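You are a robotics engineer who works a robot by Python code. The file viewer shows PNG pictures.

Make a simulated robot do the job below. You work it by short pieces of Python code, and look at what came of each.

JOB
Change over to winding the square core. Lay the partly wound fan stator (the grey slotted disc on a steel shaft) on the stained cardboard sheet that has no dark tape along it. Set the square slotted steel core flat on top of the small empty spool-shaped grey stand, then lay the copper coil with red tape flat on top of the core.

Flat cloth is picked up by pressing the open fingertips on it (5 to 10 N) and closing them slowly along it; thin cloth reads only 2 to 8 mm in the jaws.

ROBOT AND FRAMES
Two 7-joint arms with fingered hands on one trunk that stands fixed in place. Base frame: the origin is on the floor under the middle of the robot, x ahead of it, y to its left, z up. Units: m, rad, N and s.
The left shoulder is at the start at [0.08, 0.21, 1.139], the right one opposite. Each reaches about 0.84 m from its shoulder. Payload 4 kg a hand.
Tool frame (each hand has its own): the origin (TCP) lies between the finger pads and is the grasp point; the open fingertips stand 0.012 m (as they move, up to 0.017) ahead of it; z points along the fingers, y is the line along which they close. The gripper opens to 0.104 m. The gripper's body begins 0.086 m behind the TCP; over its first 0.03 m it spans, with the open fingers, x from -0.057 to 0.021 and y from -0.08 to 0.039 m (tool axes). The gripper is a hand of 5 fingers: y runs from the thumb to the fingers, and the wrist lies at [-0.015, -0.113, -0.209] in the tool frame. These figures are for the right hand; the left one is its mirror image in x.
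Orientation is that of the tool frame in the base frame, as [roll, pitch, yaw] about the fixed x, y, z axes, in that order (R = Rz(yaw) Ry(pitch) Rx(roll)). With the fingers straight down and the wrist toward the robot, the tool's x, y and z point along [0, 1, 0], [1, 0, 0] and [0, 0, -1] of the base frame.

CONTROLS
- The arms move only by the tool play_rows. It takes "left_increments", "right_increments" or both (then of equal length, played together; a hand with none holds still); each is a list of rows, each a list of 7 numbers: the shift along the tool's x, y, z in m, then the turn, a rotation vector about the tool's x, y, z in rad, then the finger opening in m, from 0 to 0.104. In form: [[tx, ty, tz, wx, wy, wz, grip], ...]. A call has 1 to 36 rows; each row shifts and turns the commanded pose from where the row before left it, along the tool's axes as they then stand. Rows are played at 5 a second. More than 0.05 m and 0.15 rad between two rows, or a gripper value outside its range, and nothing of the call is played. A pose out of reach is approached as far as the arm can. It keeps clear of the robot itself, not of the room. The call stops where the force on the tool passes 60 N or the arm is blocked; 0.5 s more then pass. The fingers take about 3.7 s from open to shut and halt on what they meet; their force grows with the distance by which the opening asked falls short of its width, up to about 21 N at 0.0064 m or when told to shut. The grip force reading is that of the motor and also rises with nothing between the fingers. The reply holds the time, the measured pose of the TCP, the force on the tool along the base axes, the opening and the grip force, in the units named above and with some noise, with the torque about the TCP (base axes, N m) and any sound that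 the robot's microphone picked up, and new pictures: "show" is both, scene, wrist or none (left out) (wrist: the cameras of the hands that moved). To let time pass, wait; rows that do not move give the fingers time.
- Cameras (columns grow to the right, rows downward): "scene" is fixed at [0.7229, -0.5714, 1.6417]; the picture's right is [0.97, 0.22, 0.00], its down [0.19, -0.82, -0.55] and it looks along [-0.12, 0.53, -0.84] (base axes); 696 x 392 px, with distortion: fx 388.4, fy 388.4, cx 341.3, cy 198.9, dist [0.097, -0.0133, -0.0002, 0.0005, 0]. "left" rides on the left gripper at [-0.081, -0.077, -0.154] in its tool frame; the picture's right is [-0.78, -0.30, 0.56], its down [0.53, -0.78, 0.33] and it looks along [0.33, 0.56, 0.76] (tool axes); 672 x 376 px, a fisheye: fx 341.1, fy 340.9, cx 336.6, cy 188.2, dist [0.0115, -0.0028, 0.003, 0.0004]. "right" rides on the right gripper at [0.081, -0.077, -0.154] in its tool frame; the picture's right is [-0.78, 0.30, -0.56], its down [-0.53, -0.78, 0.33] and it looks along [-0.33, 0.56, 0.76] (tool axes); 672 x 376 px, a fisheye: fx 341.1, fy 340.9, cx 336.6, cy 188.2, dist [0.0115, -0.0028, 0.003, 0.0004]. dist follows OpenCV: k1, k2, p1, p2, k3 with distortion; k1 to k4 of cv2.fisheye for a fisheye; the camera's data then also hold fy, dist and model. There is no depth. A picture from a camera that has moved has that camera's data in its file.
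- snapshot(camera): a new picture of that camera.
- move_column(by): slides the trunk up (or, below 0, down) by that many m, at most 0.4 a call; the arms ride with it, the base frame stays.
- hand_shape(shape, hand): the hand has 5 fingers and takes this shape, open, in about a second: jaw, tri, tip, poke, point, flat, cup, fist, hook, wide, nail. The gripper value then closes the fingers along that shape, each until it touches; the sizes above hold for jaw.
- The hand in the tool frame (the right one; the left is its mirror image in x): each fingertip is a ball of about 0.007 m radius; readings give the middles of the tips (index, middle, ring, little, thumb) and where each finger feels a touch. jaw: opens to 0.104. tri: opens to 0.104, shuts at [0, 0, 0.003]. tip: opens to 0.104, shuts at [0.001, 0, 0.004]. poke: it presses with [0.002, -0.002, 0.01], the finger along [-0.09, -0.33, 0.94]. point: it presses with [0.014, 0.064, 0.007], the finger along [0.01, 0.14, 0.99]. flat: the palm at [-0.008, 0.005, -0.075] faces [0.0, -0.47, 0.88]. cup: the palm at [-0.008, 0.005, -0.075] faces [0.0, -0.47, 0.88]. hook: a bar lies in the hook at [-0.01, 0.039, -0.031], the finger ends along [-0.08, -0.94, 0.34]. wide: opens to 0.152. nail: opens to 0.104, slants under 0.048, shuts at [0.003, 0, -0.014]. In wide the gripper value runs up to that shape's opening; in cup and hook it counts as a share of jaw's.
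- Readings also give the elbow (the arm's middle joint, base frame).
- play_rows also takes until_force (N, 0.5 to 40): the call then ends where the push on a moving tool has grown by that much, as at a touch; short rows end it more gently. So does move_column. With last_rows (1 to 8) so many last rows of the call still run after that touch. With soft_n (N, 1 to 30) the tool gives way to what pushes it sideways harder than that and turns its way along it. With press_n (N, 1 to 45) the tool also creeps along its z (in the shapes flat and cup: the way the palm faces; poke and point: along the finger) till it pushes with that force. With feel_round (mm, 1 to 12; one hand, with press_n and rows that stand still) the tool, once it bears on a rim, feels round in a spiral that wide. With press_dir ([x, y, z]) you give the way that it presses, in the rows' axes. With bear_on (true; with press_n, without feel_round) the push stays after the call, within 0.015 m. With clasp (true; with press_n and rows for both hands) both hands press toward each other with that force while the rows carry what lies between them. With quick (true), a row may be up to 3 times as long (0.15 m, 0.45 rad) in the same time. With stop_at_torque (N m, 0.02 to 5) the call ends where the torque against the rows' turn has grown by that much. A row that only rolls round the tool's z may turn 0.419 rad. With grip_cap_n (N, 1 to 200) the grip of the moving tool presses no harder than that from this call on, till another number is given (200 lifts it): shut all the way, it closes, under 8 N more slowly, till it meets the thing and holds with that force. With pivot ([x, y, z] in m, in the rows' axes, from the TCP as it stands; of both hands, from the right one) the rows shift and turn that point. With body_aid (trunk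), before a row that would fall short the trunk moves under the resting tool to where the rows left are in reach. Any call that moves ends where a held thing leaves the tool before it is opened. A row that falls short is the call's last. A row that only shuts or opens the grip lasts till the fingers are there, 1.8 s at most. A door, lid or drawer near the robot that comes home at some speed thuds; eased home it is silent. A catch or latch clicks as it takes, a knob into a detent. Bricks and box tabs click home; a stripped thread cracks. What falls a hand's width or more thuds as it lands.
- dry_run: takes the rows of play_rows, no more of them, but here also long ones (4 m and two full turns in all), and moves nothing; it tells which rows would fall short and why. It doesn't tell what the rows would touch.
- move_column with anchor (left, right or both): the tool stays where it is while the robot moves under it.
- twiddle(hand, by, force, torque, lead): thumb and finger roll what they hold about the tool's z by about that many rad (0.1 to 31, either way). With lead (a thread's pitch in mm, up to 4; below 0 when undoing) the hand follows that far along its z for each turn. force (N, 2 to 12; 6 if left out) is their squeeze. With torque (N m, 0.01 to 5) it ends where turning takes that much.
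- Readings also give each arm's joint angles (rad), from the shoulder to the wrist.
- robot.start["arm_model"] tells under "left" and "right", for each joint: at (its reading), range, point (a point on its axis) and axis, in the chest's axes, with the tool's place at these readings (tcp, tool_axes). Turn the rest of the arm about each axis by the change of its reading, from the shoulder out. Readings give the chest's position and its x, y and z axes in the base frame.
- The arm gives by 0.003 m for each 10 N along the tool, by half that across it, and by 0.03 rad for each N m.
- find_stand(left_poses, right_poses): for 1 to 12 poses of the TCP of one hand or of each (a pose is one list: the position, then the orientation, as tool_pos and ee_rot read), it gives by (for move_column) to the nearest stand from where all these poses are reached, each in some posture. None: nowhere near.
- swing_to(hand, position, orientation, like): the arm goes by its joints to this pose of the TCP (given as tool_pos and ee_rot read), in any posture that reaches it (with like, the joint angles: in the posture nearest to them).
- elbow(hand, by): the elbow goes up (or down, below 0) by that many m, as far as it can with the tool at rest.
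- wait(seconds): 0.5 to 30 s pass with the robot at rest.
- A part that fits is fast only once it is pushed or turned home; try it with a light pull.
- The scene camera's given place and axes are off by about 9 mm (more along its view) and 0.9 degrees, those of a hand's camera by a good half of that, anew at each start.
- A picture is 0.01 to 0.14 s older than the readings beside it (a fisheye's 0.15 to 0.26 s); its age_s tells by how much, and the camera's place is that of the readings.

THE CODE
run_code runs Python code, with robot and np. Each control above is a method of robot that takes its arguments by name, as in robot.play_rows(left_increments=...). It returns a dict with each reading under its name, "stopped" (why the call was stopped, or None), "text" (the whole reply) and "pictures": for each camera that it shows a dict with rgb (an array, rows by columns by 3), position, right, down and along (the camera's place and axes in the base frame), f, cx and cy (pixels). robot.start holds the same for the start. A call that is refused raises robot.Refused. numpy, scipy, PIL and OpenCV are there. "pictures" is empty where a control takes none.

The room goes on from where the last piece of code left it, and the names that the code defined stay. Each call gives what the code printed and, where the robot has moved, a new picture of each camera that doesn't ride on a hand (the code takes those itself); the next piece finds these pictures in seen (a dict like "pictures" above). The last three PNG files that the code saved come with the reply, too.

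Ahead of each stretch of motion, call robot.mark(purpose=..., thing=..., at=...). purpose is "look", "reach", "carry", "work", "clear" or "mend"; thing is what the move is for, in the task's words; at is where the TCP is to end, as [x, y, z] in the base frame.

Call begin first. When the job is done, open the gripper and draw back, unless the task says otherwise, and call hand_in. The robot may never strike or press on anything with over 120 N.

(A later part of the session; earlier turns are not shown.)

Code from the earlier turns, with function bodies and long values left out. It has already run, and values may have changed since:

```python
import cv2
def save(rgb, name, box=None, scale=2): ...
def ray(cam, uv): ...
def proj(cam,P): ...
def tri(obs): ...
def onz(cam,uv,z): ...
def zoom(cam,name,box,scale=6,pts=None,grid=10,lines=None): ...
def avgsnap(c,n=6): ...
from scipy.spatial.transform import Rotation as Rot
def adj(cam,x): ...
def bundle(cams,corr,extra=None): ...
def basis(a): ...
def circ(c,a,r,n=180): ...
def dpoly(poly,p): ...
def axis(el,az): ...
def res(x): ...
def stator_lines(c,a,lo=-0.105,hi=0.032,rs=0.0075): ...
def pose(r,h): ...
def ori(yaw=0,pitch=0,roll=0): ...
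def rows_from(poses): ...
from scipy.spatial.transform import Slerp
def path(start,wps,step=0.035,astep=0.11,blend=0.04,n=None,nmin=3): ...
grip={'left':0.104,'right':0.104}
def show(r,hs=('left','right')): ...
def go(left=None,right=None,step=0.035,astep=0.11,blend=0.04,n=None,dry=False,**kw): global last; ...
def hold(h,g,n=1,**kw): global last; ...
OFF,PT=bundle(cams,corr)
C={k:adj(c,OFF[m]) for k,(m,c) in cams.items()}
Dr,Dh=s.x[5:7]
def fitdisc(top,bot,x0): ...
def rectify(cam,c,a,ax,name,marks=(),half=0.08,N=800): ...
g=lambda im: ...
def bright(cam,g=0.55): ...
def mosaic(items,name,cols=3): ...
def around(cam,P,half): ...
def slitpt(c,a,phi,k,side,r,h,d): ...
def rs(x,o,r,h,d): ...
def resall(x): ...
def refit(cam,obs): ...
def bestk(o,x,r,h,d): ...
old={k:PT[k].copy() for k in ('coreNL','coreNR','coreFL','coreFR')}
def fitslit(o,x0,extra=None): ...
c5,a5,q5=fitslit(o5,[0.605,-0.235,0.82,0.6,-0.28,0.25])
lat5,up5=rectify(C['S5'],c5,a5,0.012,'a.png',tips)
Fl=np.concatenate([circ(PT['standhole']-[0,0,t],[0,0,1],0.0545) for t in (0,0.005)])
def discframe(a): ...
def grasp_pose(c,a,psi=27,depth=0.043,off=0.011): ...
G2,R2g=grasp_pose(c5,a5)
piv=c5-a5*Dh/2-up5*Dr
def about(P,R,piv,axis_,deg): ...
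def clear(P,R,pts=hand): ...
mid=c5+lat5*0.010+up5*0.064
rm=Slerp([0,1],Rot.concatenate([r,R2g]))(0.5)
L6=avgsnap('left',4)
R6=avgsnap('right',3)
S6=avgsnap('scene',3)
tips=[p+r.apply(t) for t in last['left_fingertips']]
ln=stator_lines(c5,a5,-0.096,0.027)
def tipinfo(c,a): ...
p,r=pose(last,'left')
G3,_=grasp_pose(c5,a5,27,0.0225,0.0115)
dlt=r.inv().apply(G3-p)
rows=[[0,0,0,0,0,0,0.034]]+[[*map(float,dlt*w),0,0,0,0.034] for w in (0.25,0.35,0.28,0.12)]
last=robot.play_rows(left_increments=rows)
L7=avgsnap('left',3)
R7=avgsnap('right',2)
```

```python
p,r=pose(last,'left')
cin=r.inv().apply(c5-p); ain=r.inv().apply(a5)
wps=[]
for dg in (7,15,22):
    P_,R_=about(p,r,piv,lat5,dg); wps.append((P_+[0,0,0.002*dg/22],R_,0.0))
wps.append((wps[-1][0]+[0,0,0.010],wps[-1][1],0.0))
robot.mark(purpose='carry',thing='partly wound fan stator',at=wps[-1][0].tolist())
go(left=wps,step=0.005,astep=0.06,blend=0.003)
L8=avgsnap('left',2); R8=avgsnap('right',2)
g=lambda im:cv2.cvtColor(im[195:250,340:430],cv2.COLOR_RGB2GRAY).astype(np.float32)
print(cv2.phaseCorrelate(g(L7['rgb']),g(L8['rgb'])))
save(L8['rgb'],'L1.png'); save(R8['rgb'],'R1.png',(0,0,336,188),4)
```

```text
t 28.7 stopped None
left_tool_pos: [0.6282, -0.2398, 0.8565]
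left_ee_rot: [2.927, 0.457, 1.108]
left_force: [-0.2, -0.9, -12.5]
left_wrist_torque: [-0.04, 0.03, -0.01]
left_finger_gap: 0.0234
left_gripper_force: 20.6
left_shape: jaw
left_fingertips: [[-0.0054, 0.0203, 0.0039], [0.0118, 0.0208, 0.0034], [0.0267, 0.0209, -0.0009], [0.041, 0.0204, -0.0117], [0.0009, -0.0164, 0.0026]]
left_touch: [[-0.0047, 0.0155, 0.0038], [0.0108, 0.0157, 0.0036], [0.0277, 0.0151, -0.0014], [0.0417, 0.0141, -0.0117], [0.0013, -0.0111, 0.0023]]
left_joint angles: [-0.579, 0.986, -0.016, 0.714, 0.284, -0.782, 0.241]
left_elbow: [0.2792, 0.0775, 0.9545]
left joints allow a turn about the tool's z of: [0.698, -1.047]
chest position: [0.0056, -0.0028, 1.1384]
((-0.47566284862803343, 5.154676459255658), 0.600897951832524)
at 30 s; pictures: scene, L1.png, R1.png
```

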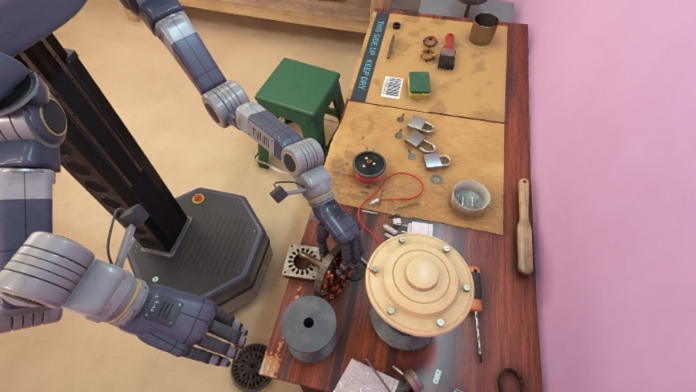

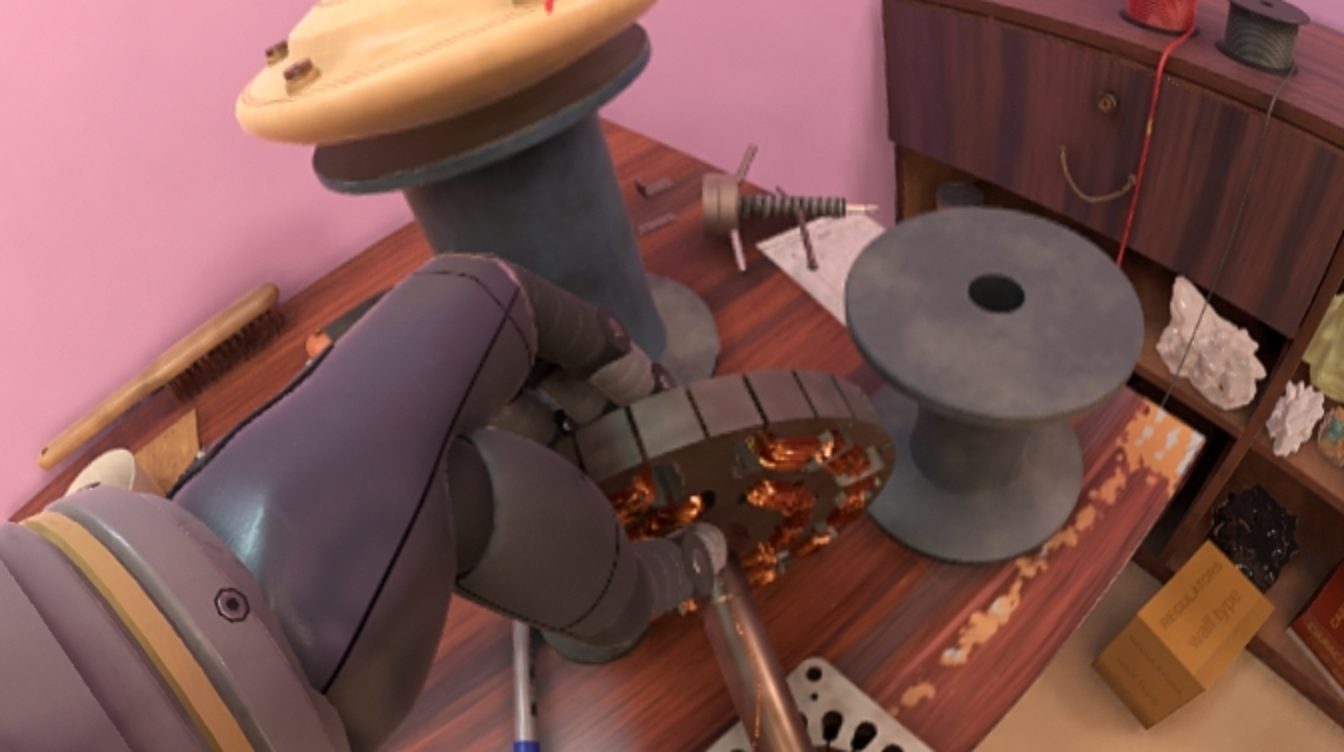

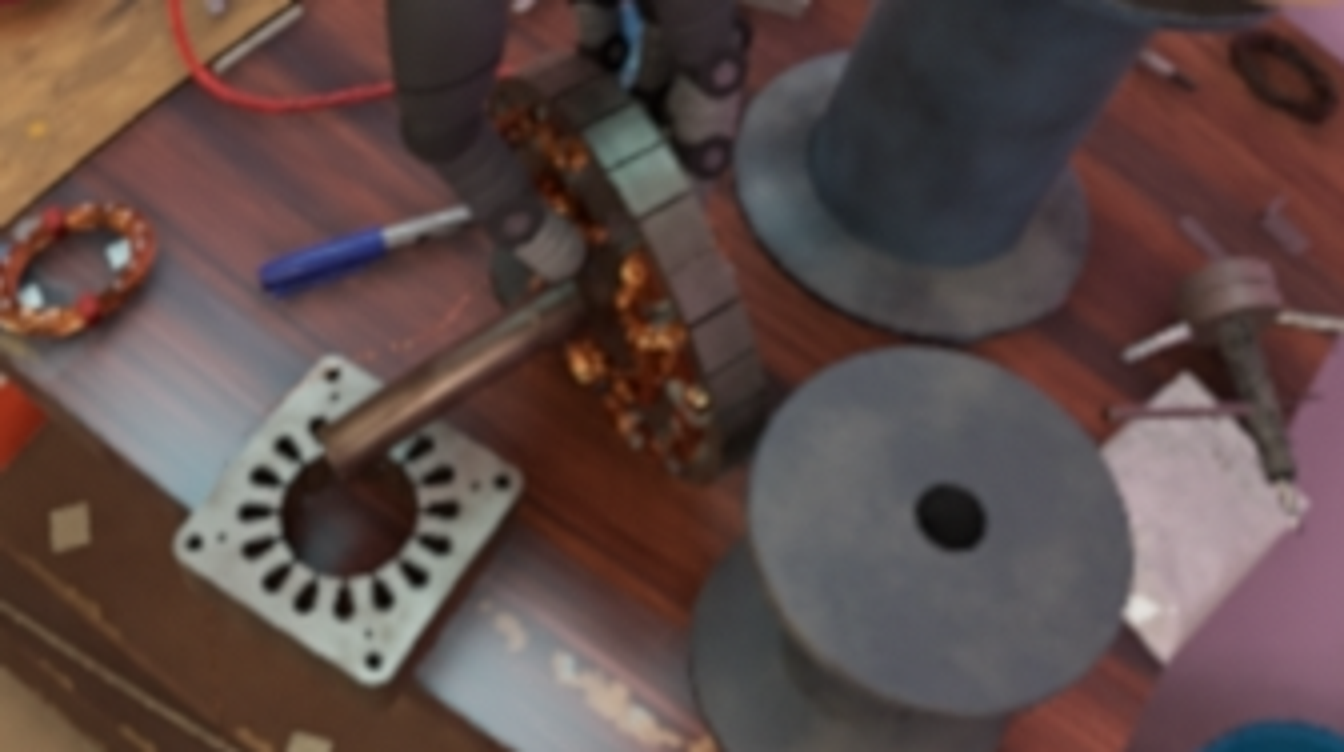

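```python
def track(A,B,box):
    m=np.zeros(A.shape[:2],np.uint8); m[box[1]:box[3],box[0]:box[2]]=255
    a=cv2.cvtColor(A,cv2.COLOR_RGB2GRAY); b=cv2.cvtColor(B,cv2.COLOR_RGB2GRAY)
    p0=cv2.goodFeaturesToTrack(a,40,0.03,4,mask=m); p1,st,_=cv2.calcOpticalFlowPyrLK(a,b,p0,None,winSize=(15,15),maxLevel=2)
    return np.median((p1-p0)[st[:,0]==1][:,0],0).round(2)
box=(330,200,430,280)
L9=avgsnap('left',2); print(track(L7['rgb'],L8['rgb'],box),track(L8['rgb'],L9['rgb'],box))
last=robot.wait(seconds=0.5); show(last,('left',))
L10=avgsnap('left',2); print(track(L8['rgb'],L10['rgb'],box))
p,r=pose(last,'left'); c8=p+r.apply(cin); a8=r.apply(ain)
ln=stator_lines(c8,a8,-0.096,0.027); B=circ(c8-a8*Dh/2,a8,Dr); print('no-slip lowest',B[B[:,2].argmin()])
C['L10']=adj(L10,OFF['left']); C['R8']=dict(C['R1'],rgb=R8['rgb'])
zoom(bright(C['L10'],0.7),'b.png',(270,160,470,376),5,lines=ln)
zoom(C['R8'],'c.png',(40,0,210,180),6,lines=ln)
```

```text
[-0.07  5.27] [0.02 0.42]
t 30.3 stopped None
left_tool_pos: [0.6276, -0.2405, 0.8587]
left_ee_rot: [2.925, 0.459, 1.107]
left_force: [0.0, -0.5, -12.2]
left_mean force: [-0.18, -0.32, -11.83]
left_wrist_torque: [-0.06, 0.06, 0.01]
left_finger_gap: 0.0234
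left_gripper_force: 20.8
left_shape: jaw
left_fingertips: [[-0.0054, 0.0203, 0.0039], [0.0118, 0.0208, 0.0034], [0.0267, 0.0209, -0.0009], [0.041, 0.0204, -0.0117], [0.0009, -0.0164, 0.0026]]
left_touch: [[-0.0047, 0.0157, 0.0044], [0.0101, 0.0144, 0.0025], [0.0275, 0.0145, -0.0006], [0.0425, 0.0139, -0.0116], [0.0013, -0.0118, 0.0021]]
left_joint angles: [-0.579, 0.988, -0.016, 0.714, 0.284, -0.782, 0.241]
left_elbow: [0.2811, 0.0791, 0.9566]
chest position: [0.0054, -0.0027, 1.1384]
[-0.02  0.36]
no-slip lowest [ 0.63749222 -0.24577172  0.76277349]
at 30 s; pictures: scene, b.png, c.png
```

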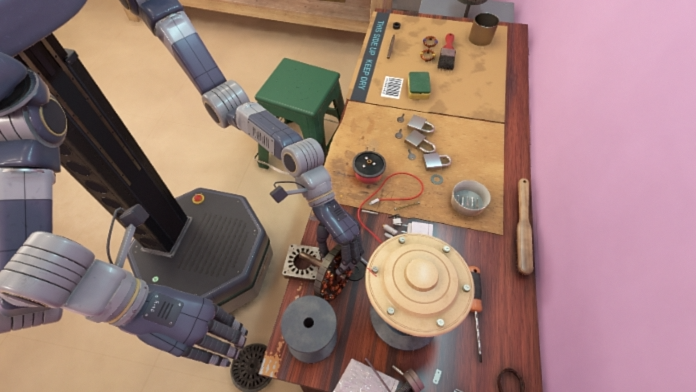

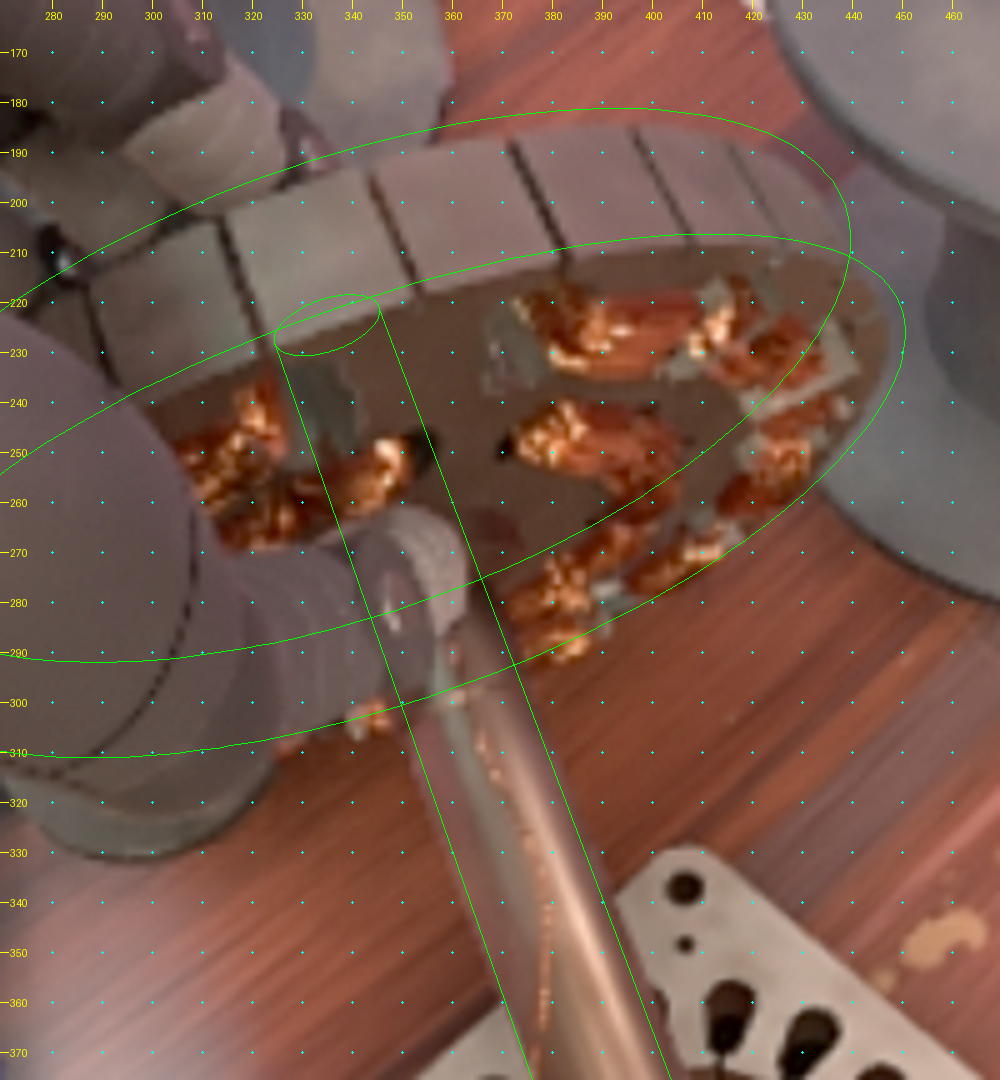

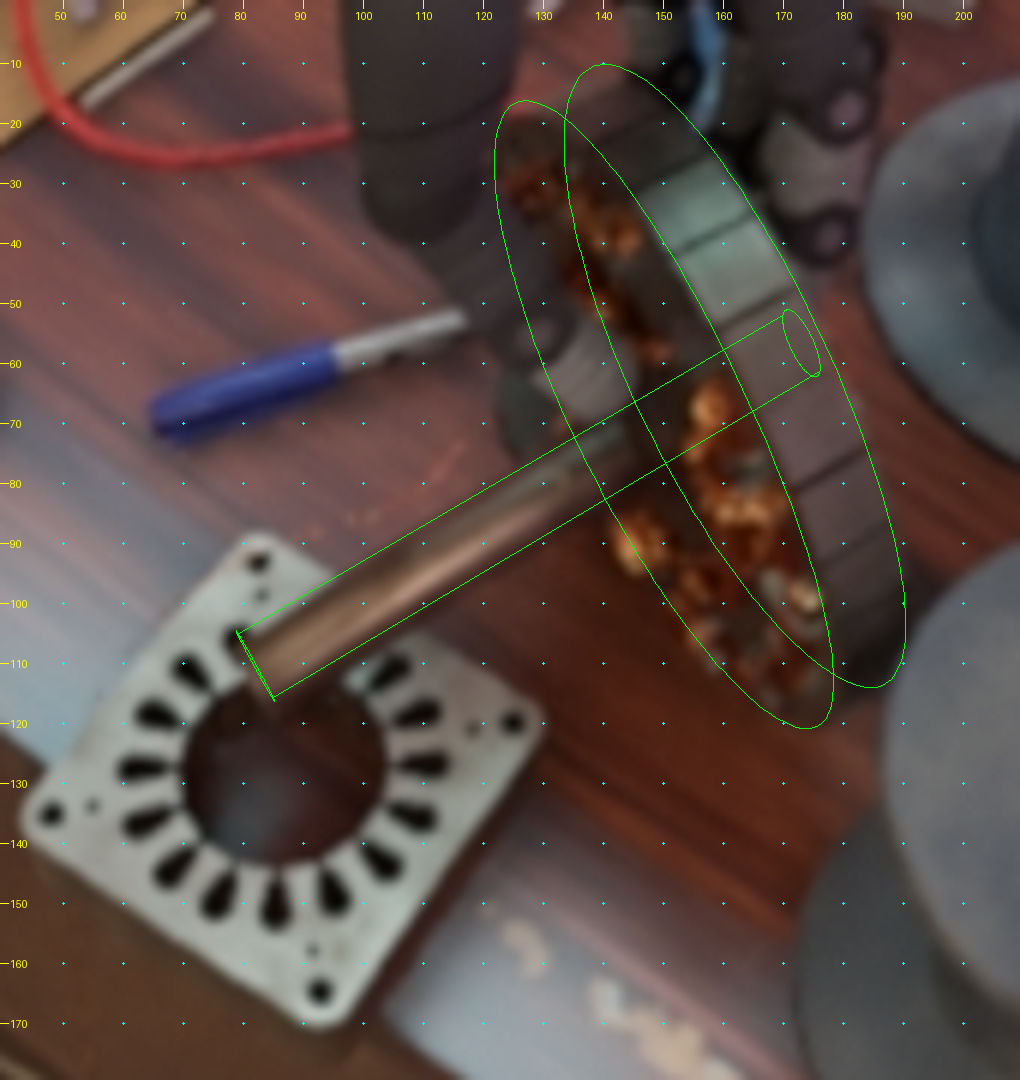

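```python
def smooth(start,wps,n,blend=0.03,step=0.035,astep=0.11):
    W=[start]+list(wps); P=np.array([w[0] for w in W],float); Rs=Rot.concatenate([w[1] for w in W]); Gs=np.array([w[2] for w in W],float)
    seg=np.array([max(np.linalg.norm(P[i+1]-P[i]),(Rs[i].inv()*Rs[i+1]).magnitude()*0.1,1e-4) for i in range(len(W)-1)])
    S=np.r_[0,np.cumsum(seg)]; L=S[-1]; sl=Slerp(S,Rs)
    w=np.sin(np.pi*(np.arange(n)+0.7)/(n+0.4)); ss=np.cumsum(w)/w.sum()*L; out=[start]
    for s in ss:
        s=min(s,L); b=min(blend,s,L-s); q=np.clip(np.linspace(s-b,s+b,21),0,L)
        out.append((np.array([np.interp(q,S,P[:,k]).mean() for k in range(3)]),sl(q).mean(),float(np.interp(s,S,Gs))))
    return out
def glide(n,left=None,right=None,blend=0.03,dry=False,**kw):
    global last
    W={h:w for h,w in (('left',left),('right',right)) if w is not None}
    a={h+'_increments':rows_from(smooth((*pose(last,h),grip[h]),W[h],n,blend)) for h in W}
    if dry:
        print({k:(np.linalg.norm(np.array(v)[:,:3],axis=1).max().round(3),np.linalg.norm(np.array(v)[:,3:6],axis=1).max().round(3)) for k,v in a.items()},robot.dry_run(**a)['text']); return
    last=robot.play_rows(**a,**kw)
    for h in W: grip[h]=W[h][-1][2]
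    show(last,tuple(W)); return last
p,r=pose(last,'left')
Rz=lambda dg:Rot.from_euler('z',dg,degrees=True)
t1=p+[-0.004,0.012,0.032]
robot.mark(purpose='carry',thing='partly wound fan stator',at=[0.65,0.25,0.858])
glide(6,left=[(t1,Rz(1)*r,0.0)])
L11=avgsnap('left',2); print(track(L10['rgb'],L11['rgb'],box))
R11=avgsnap('right',2)
save(L11['rgb'],'L1.png'); save(R11['rgb'],'R1.png',(0,0,336,188),4)
```

```text
t 31.8 stopped None
left_tool_pos: [0.6242, -0.2298, 0.8908]
left_ee_rot: [2.928, 0.457, 1.128]
left_force: [-0.7, -1.7, -9.0]
left_wrist_torque: [-0.03, -0.02, -0.06]
left_finger_gap: 0.017
left_gripper_force: 21.5
left_shape: jaw
left_fingertips: [[-0.0061, 0.0135, 0.0035], [0.011, 0.0187, 0.0044], [0.028, 0.0191, -0.0001], [0.0423, 0.0184, -0.0123], [0.0011, -0.0112, 0.002]]
left_touch: [[-0.0062, 0.0103, 0.0035], [0.0117, 0.0148, 0.0045], [0.0264, 0.0141, 0.0006], -, [-0.0009, -0.0073, 0.0014]]
left_joint angles: [-0.567, 0.983, -0.016, 0.838, 0.253, -0.897, 0.291]
left_elbow: [0.2802, 0.0797, 0.9543]
left joints allow a turn about the tool's z of: [1.047, -1.047]
chest position: [0.0047, -0.0038, 1.1374]
[ 4.9  14.37]
at 32 s; pictures: scene, L1.png, R1.png
```

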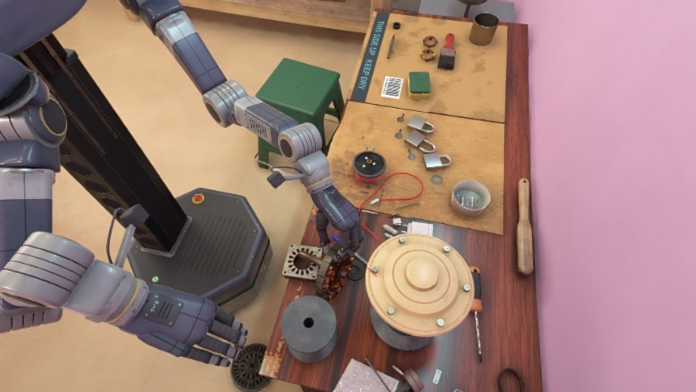

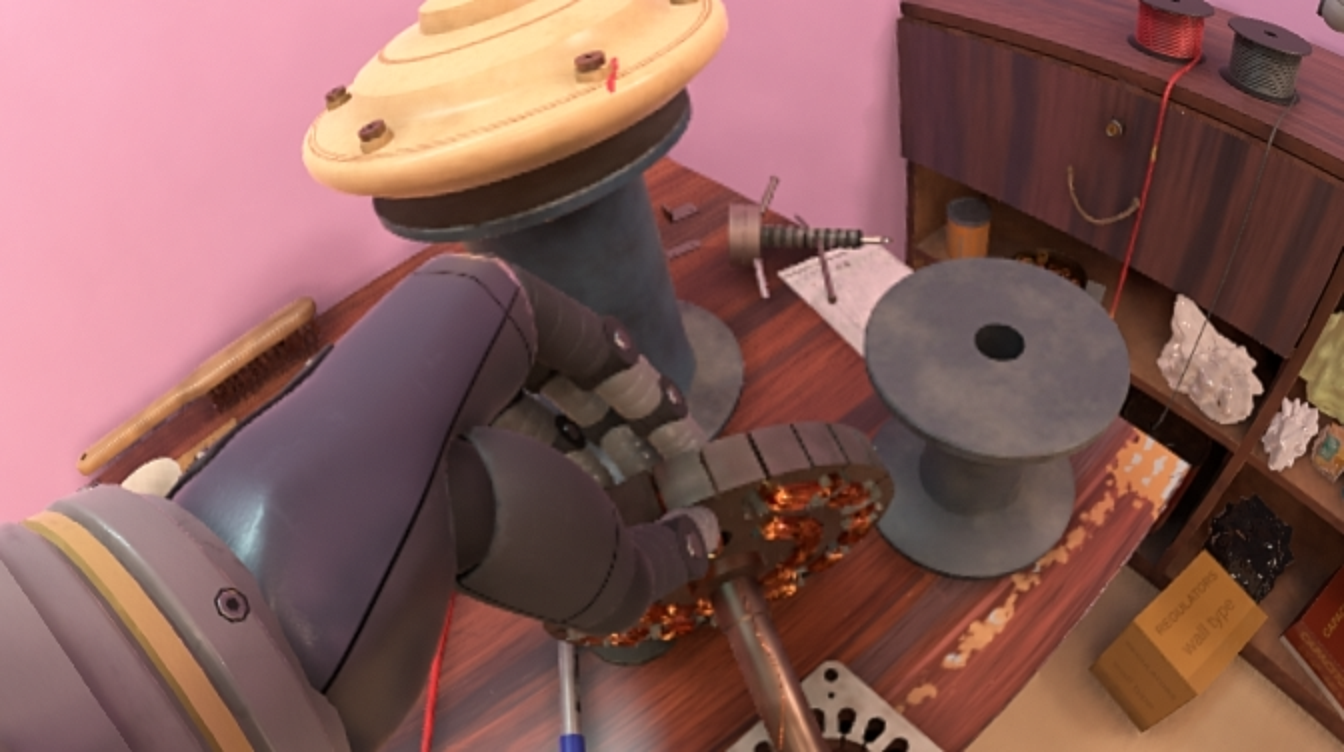

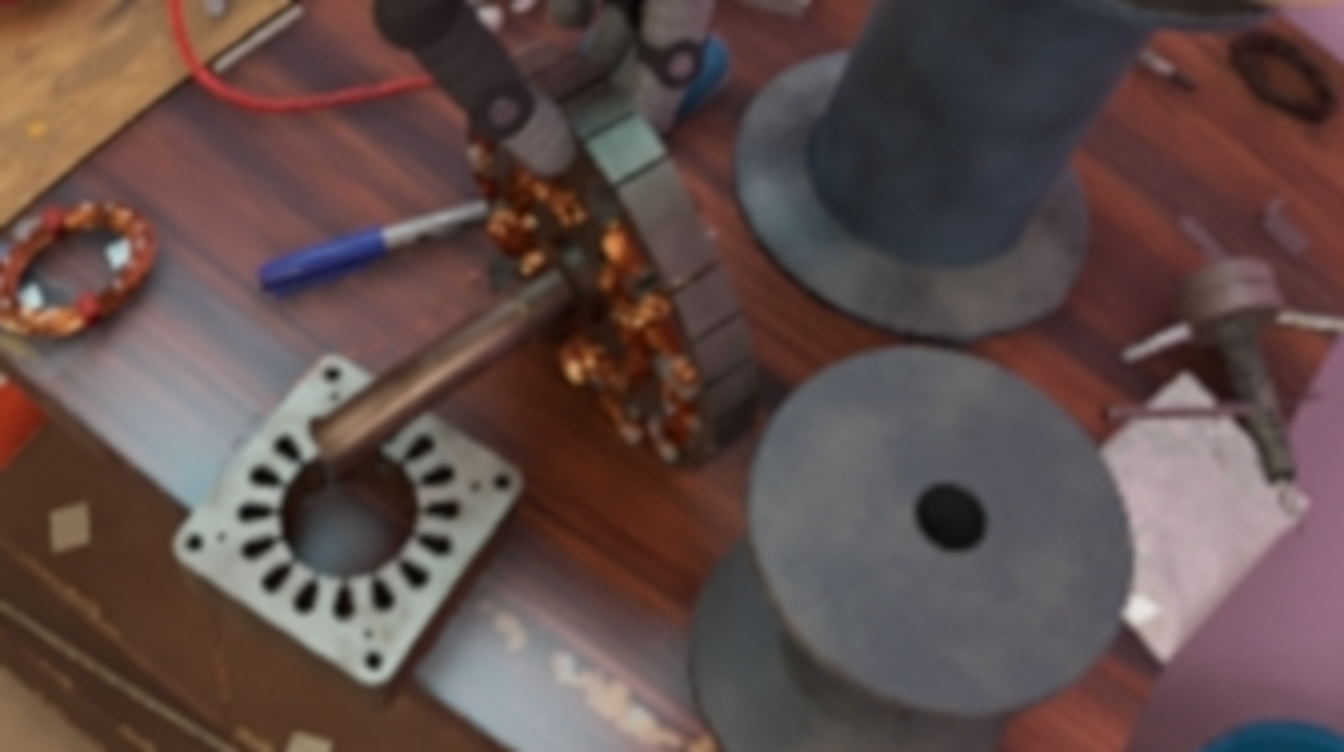

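```python
S11=avgsnap('scene',3)
C['S11']=adj(S11,OFF['scene']); C['L11']=adj(L11,OFF['left']); C['R11']=dict(C['R1'],rgb=R11['rgb'])
p6=np.array([0.5896,-0.2119,0.8565]); r6=Rot.from_euler('xyz',[2.509,0.389,0.942])
for n,a,b in (('thumbIP',(355.5,300),(75.5,81.5)),('idxDIP',(331,179),(134.7,39.2)),('idxPIP',(305,155),(126,20.8))):
    P,e=tri([(C['L6'],a),(C['R6'],b)]); print(n,r6.inv().apply(P-p6).round(4),e)
zoom(C['S11'],'a.png',(270,190,380,310),8)
zoom(bright(C['L11'],0.7),'b.png',(270,110,620,376),4)
zoom(C['R11'],'c.png',(40,0,210,180),6)
```

```text
thumbIP [-0.0079 -0.0389 -0.0151] [0.0001, 0.0001]
idxDIP [-0.015   0.0352 -0.0085] [0.0007, 0.0007]
idxPIP [-0.0167  0.0401 -0.0327] [0.0005, 0.0005]
at 32 s; pictures: a.png, b.png, c.png
```

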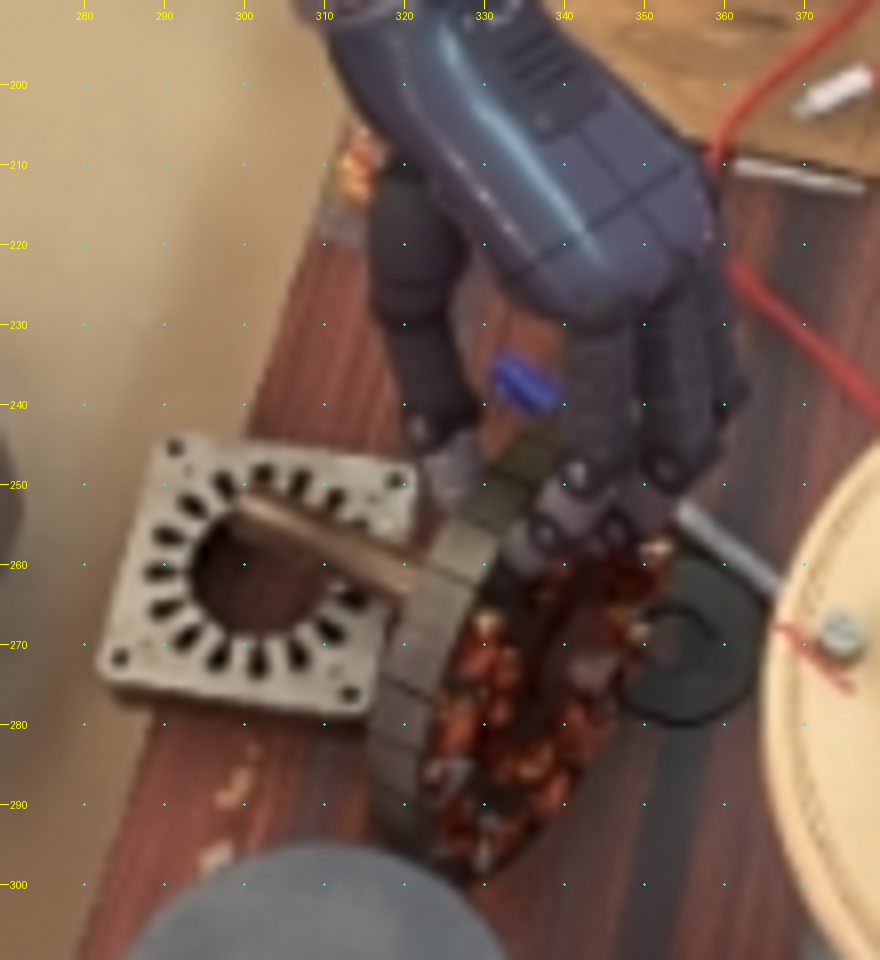

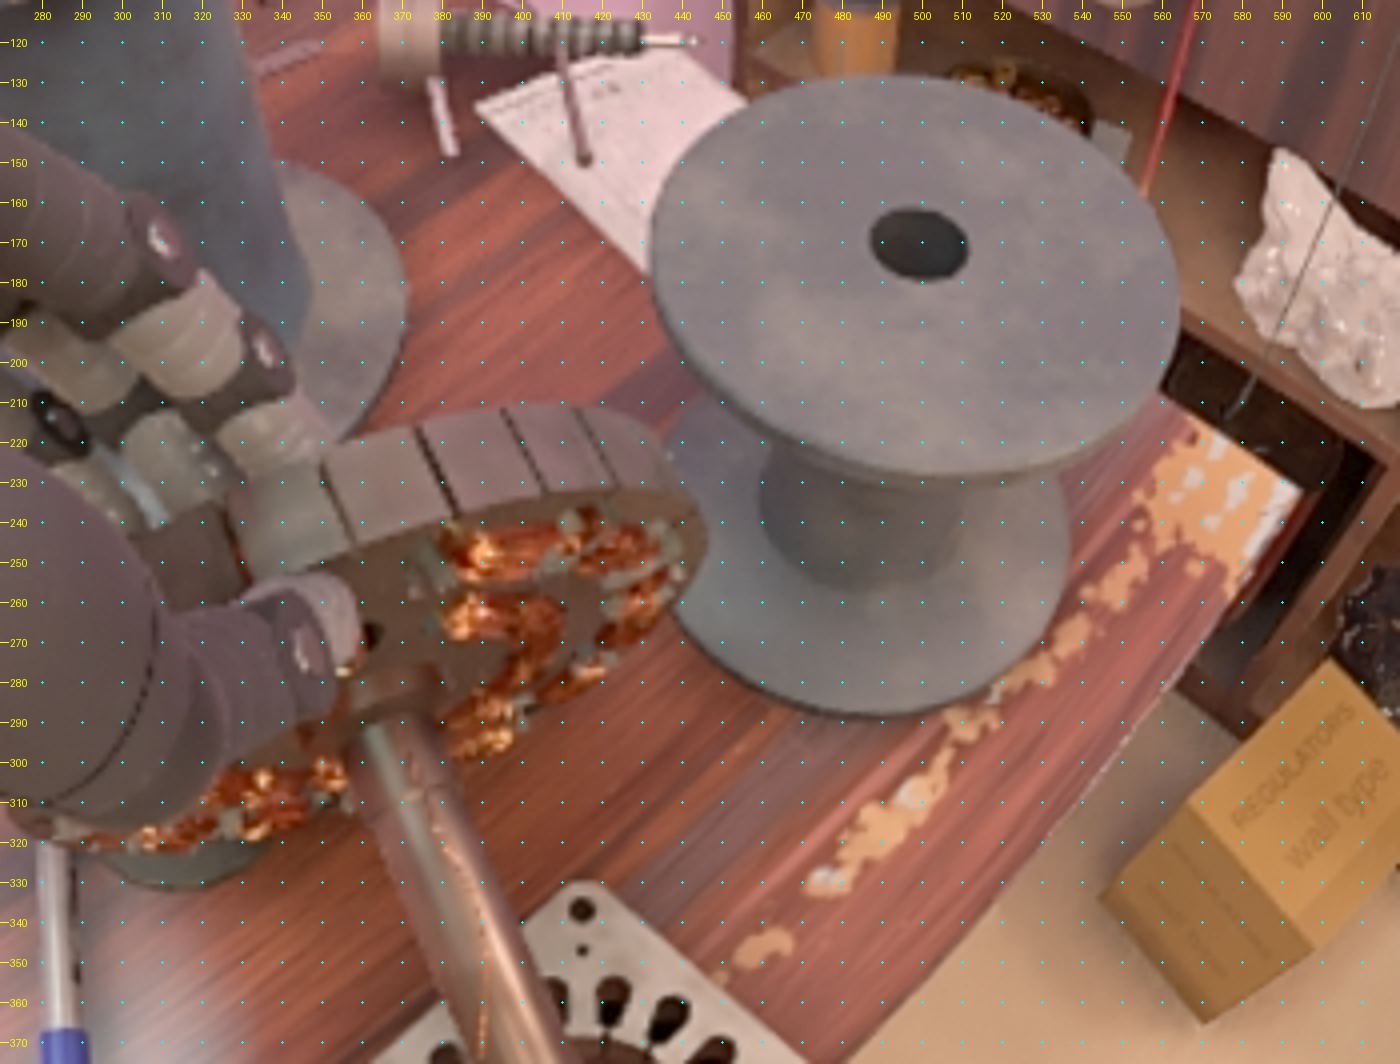

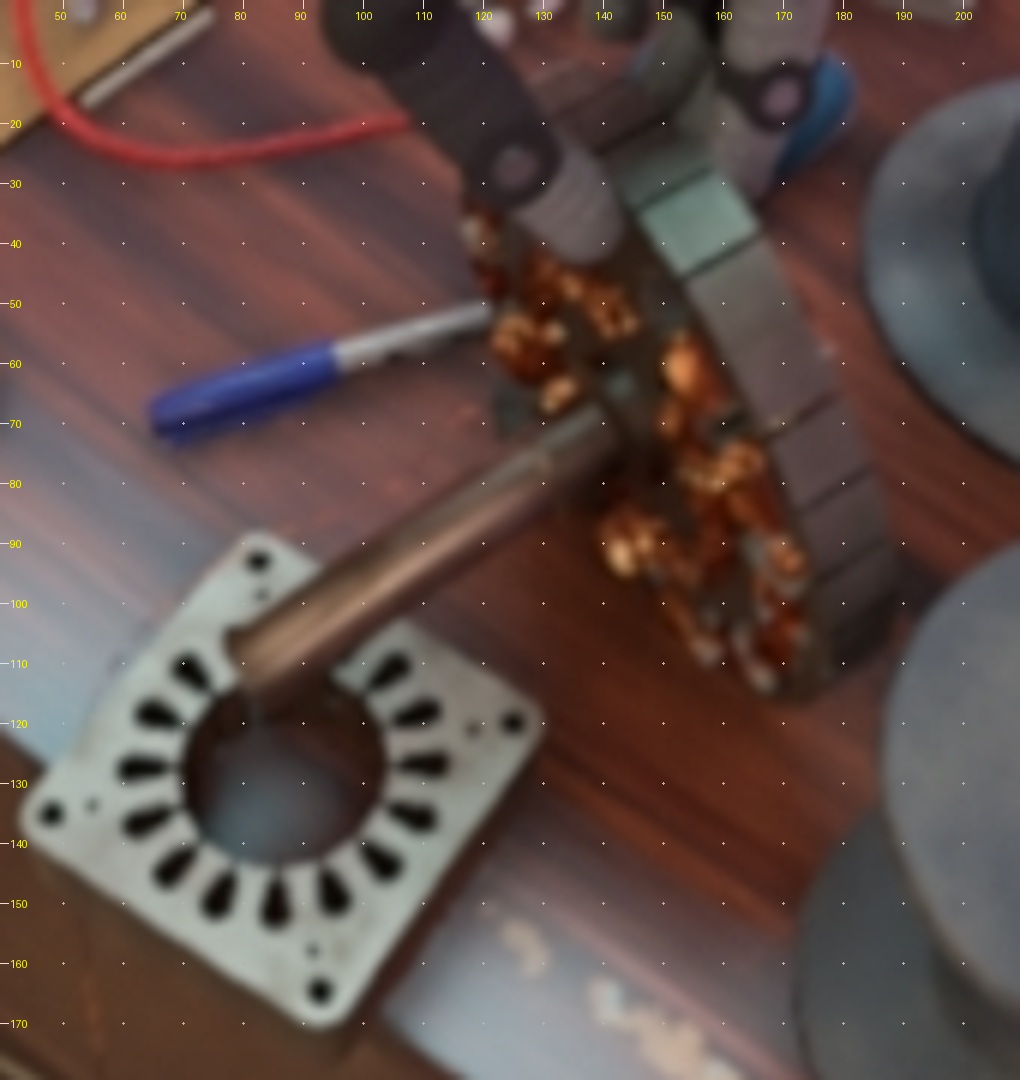

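```python
for k,uv0,uv in (('coreNL',(49.6,134.7),(48.2,135.1)),('coreNR',(94.4,163.8),(92.8,164.7)),('coreFL',(83.4,92.3),(82.5,93)),('coreFR',(126,119.2),(124.8,119.8))):
    PT[k]=old[k]+onz(C['R1'],uv,.7777)-onz(C['R1'],uv0,.7777)
corec=np.mean([PT[k] for k in old],0); print('core',corec)
C['L11']=refit(adj(L11,OFF['left']),{'coreFR':(415,336.8),'standhole':(499.3,170.5),'tablecorner':(595,232)})
o11=[('L11',1,-1,[(349.5,223),(373,216),(395,212),(413,211.5)]),('L11',-1,-1,[(358.5,246),(384,238.7),(406,234),(424,231.5)]),
('R11',-1,-2,[(145.5,35),(154,45.5)]),('R11',-1,1,[(167,72),(172,84),(175,96)]),('R11',1,-2,[(158,28),(165.5,38.5)]),('R11',1,1,[(178.5,65.5),(184,78)]),('S11',-1,-1,[(322.5,260)]),('S11',-1,1,[(316.5,275),(315.5,282.5)])]
def ex(x):
    a=axis(x[3],x[4]); tip=x[:3]-0.0965*a; B=proj(C['L11'],circ(x[:3]-a*Dh/2,a,Dr))
    return np.r_[2*(proj(C['R11'],tip)[0]-(79.7,110.5)),2*(proj(C['S11'],tip)[0]-(298.3,252.8)),[dpoly(B,np.array(q)) for q in [(446.5,244),(438,265),(420,280),(305,322.5)]],((x[:3]-a*Dh/2)[2]-Dr*np.cos(x[3])-0.756)/0.001]
c11,a11,q11=fitslit(o11,[0.63,-0.238,0.825,0.2,-0.35,0.25],ex)
tipinfo(c11,a11)
p,r=pose(last,'left')
print('view in tool',r.inv().apply((p-C['S11']['position'])/np.linalg.norm(p-C['S11']['position'])))
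def intool(cam,uv,p,r,x):
    o,d_=ray(cam,uv); o=r.inv().apply(o-p); d_=r.inv().apply(d_); return (o+d_*(x-o[0])/d_[0]).round(4)
for uv in [(322,211),(328,218.5),(333,225.5),(337,229),(340,230.5),(340,240),(328,224),(326.5,230)]:
    print(uv,intool(C['S11'],uv,p,r,-0.015),intool(C['S11'],uv,p,r,-0.008))
def cradle_lines(p,r,xs,zs,yc=0.001):
    c=p+r.apply([xs,yc,zs]); return stator_lines(c,r.apply([0,1,0]),-0.096,0.027)
ln=cradle_lines(p,r,-0.02,-0.001)+[p+r.apply([[xx,y,-0.075+0.534*(y-0.005)] for y in (-0.03,0.02)]) for xx in (-0.008,)]
zoom(C['S11'],'a.png',(280,170,390,290),8,lines=ln)
zoom(C['L11'],'b.png',(150,100,450,376),4,lines=ln)
```

```text
core [ 0.54636219 -0.21354815  0.7777593 ]
refit [0.0016 0.0036 0.0002] [-0.0003 -0.0039 -0.0037] 6.85
[ 0.64   -0.2388  0.8125  0.1006 -0.3336  0.3348] 99.1487369014218 [  5.8 -19.1  19.2]
[  4.5  -0.9   3.5   0.7   1.7   2.8  -0.    4.6   4.1  -3.2   1.8  -1.9
   0.4   0.1  -1.1   3.1   0.6  -1.8  -0.9  -2.8  -0.8  -4.9  -0.6  -3.8
   0.   -3.4   0.8  -0.6   0.4  -1.8   0.3  -4.9  -0.4  -4.5   6.7  -0.4
   5.7  -2.4   4.   -3.3   7.1   1.6   9.2   1.8   4.4   0.7   3.7   0.6
 -12.5]
lowest [ 0.63892988 -0.2383863   0.74345802] tip [ 0.5506626  -0.20786075  0.80296485]
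ax 0.0035 r 0.0806 ang -3
ax 0.0096 r 0.0734 ang 9
ax 0.0106 r 0.0745 ang 22
ax 0.0097 r 0.0868 ang 32
ax -0.0208 r 0.0765 ang 3
view in tool [ 0.68341085 -0.42344977  0.5946763 ]
(322, 211) [-0.015  -0.0214 -0.0994] [-0.008  -0.0262 -0.0944]
(328, 218.5) [-0.015  -0.0056 -0.0888] [-0.008  -0.0101 -0.0836]
(333, 225.5) [-0.015   0.0077 -0.0783] [-0.008   0.0034 -0.073 ]
(337, 229) [-0.015   0.0178 -0.0746] [-0.008   0.0136 -0.0693]
(340, 230.5) [-0.015   0.025  -0.0743] [-0.008   0.0209 -0.069 ]
(340, 240) [-0.015   0.0276 -0.053 ] [-0.008   0.0235 -0.0474]
(328, 224) [-0.015  -0.0043 -0.0765] [-0.008  -0.0088 -0.0712]
(326.5, 230) [-0.015  -0.0064 -0.0612] [-0.008  -0.0109 -0.0557]
at 32 s; pictures: a.png, b.png
```

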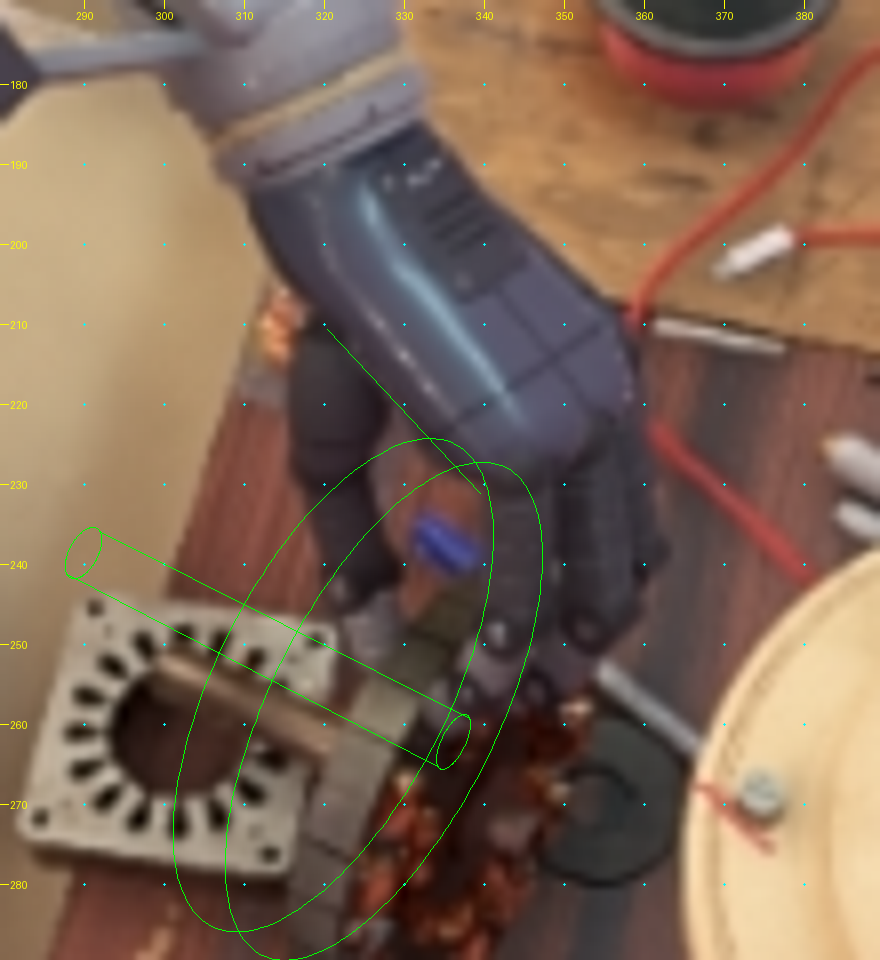

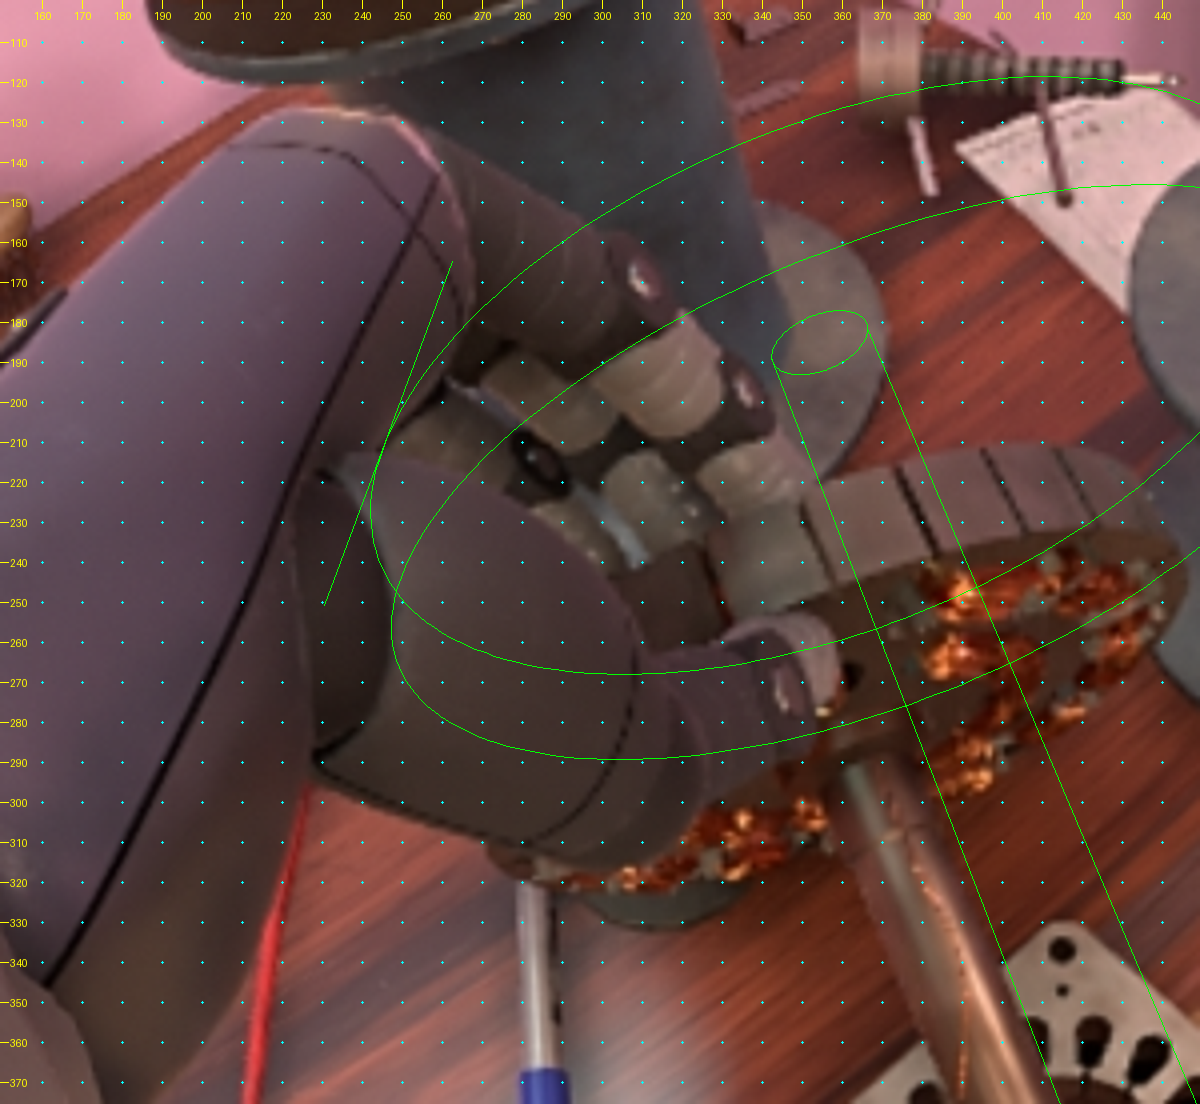

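```python
o11=[(c,s_,k+(0 if c=='L11' else 1),ps) for c,s_,k,ps in o11]
c11,a11,q11=fitslit(o11,[0.63,-0.238,0.825,0.2,-0.35,0.25],ex)
tipinfo(c11,a11)
lat11,up11=discframe(a11); piv11=c11-a11*Dh/2-up11*Dr
p,r=pose(last,'left')
el=np.degrees(q11[3]); az=np.degrees(q11[4])
for yw in (-3,0,3):
    Q=Rz(yw-az)*Rot.from_rotvec(-lat11*np.radians(23-el))
    c=piv11+Q.apply(c11-piv11); a=Q.apply(a11); l_,u_=discframe(a); e=c-0.0965*a-0.0075*u_
    Sf=np.concatenate([circ(c+a*t,a,Dr,360) for t in (-Dh/2,Dh/2)])
    print(yw,'tip edge',e.round(4),'from bore centre',(e-corec).round(4),np.linalg.norm((e-corec)[:2]).round(4),'stand gap',np.linalg.norm(Sf[:,None]-Fl[None],axis=2).min().round(4))
def cradle(c,a,psi,xs=-0.0205,zs=0.0,yc=0.0):
    lat,u=discframe(a); ps=np.radians(psi)
    z=-(np.cos(ps)*u+np.sin(ps)*lat); x=np.cross(a,z)
    return c-x*xs-z*zs-a*yc,Rot.from_matrix(np.array([x,a,z]).T)
Q=Rz(0-az)*Rot.from_rotvec(-lat11*np.radians(23-el)); c=piv11+Q.apply(c11-piv11); a=Q.apply(a11)
A=lambda el,az:axis(np.radians(el),np.radians(az))
ps=[(p,r,.02),(piv11+Q.apply(p-piv11),Q*r,.02),(*cradle(c,a,65),.03),(*cradle(c+[0,0,0.03],a,90),.03),(*cradle(c+[0,0.04,0.09],a,95),.03),(*cradle(np.array([0.63,0.05,0.915]),A(23,5),95),.03),(*cradle(np.array([0.63,0.25,0.915]),A(23,10),95),.03),(*cradle(np.array([0.63,0.26,0.826]),A(23,10),68),.03),(*cradle(np.array([0.625,0.245,0.82]),A(33,10),52),.03)]
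print(robot.dry_run(left_increments=rows_from(ps))['text'])
```

```text
[ 0.6346 -0.2366  0.8258  0.1596 -0.3094  0.2781] 12.97757533601325 [  9.1 -17.7  15.9]
[-0.9 -0.  -0.  -0.3 -0.1 -0.2 -0.2  0.1  0.   0.  -0.3 -0.7  0.1 -0.8
  0.   0.4 -0.2  0.2 -1.1  1.  -0.6  0.6 -0.6  1.4 -0.4  0.6  0.7  0.3
  0.7  0.8  0.7 -0.5 -0.3 -0.3 -0.  -0.3  0.3 -1.6 -0.4 -2.5  0.5  1.2
  4.1 -1.8  0.3  0.7  0.3  0.5  0.8]
lowest [ 0.63739122 -0.23753045  0.75677334] tip [ 0.54525841 -0.20802926  0.81067335]
ax 0.0117 r 0.0663 ang -4
ax 0.0178 r 0.0587 ang 10
ax 0.0189 r 0.0607 ang 27
ax 0.0188 r 0.0743 ang 38
ax -0.0126 r 0.0636 ang 3
-3 tip edge [ 0.5323 -0.232   0.7784] from bore centre [-0.0141 -0.0184  0.0007] 0.0232 stand gap 0.0137
0 tip edge [ 0.5321 -0.2375  0.7784] from bore centre [-0.0142 -0.0239  0.0007] 0.0279 stand gap 0.0127
3 tip edge [ 0.5323 -0.243   0.7784] from bore centre [-0.0141 -0.0295  0.0007] 0.0327 stand gap 0.0121
left hand would fall short: row 3 (row 3: joint 4 at its end (1 is at the shoulder); short by 0.008 m and 0.122 rad; another posture of the arm reaches the last pose; with body_aid the robot looks for a place from which the rows are in reach)
left fingertips at the last pose, as now bent (base frame): [[0.64, 0.257, 0.818], [0.65, 0.268, 0.809], [0.653, 0.283, 0.799], [0.651, 0.302, 0.796], [0.621, 0.258, 0.801]]
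at 32 s; pictures: scene
```

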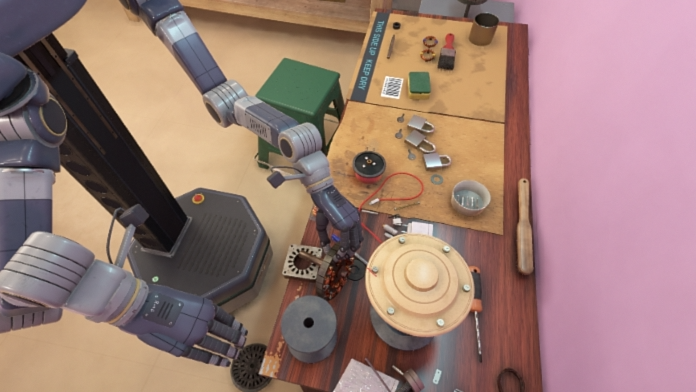

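```python
p,r=pose(last,'left'); wps=[]
for fy,ft,dz in ((0.35,0.15,-0.0015),(0.75,0.45,-0.002),(1,0.8,-0.002),(1,1,-0.0025)):
    Q=Rz((2.5-az)*fy)*Rot.from_rotvec(-lat11*np.radians(12.8*ft))
    wps.append((piv11+Q.apply(p-piv11)+[0,0,dz],Q*r,0.0))
robot.mark(purpose='mend',thing='partly wound fan stator',at=wps[-1][0].tolist())
glide(9,left=wps,blend=0.006)
L12=avgsnap('left',2); R12=avgsnap('right',2); S12=avgsnap('scene',2)
save(L12['rgb'],'L1.png'); save(R12['rgb'],'R1.png',(0,0,336,188),4); save(S12['rgb'],'S1.png',(260,200,380,320),6)
```

```text
t 34.1 stopped None
left_tool_pos: [0.5936, -0.2345, 0.885]
left_ee_rot: [2.684, 0.417, 1.377]
left_force: [1.9, -0.7, -9.6]
left_wrist_torque: [0.05, -0.04, 0.03]
left_finger_gap: 0.0164
left_gripper_force: 21.1
left_shape: jaw
left_fingertips: [[-0.0048, 0.014, 0.0031], [0.0102, 0.0186, 0.0035], [0.0285, 0.0162, -0.0011], [0.0423, 0.0184, -0.0123], [-0.0023, -0.0114, 0.0024]]
left_touch: [[-0.0066, 0.0098, 0.0042], [0.0093, 0.0128, 0.004], -, -, [-0.003, -0.0069, 0.0011]]
left_joint angles: [-0.759, 0.75, -0.058, 1.098, -0.494, -0.805, 1.03]
left_elbow: [0.2174, 0.0798, 0.9072]
left joints allow a turn about the tool's z of: [2.269, -1.396]
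chest position: [0.0045, -0.0036, 1.1374]
at 34 s; pictures: scene, L1.png, R1.png, S1.png
```

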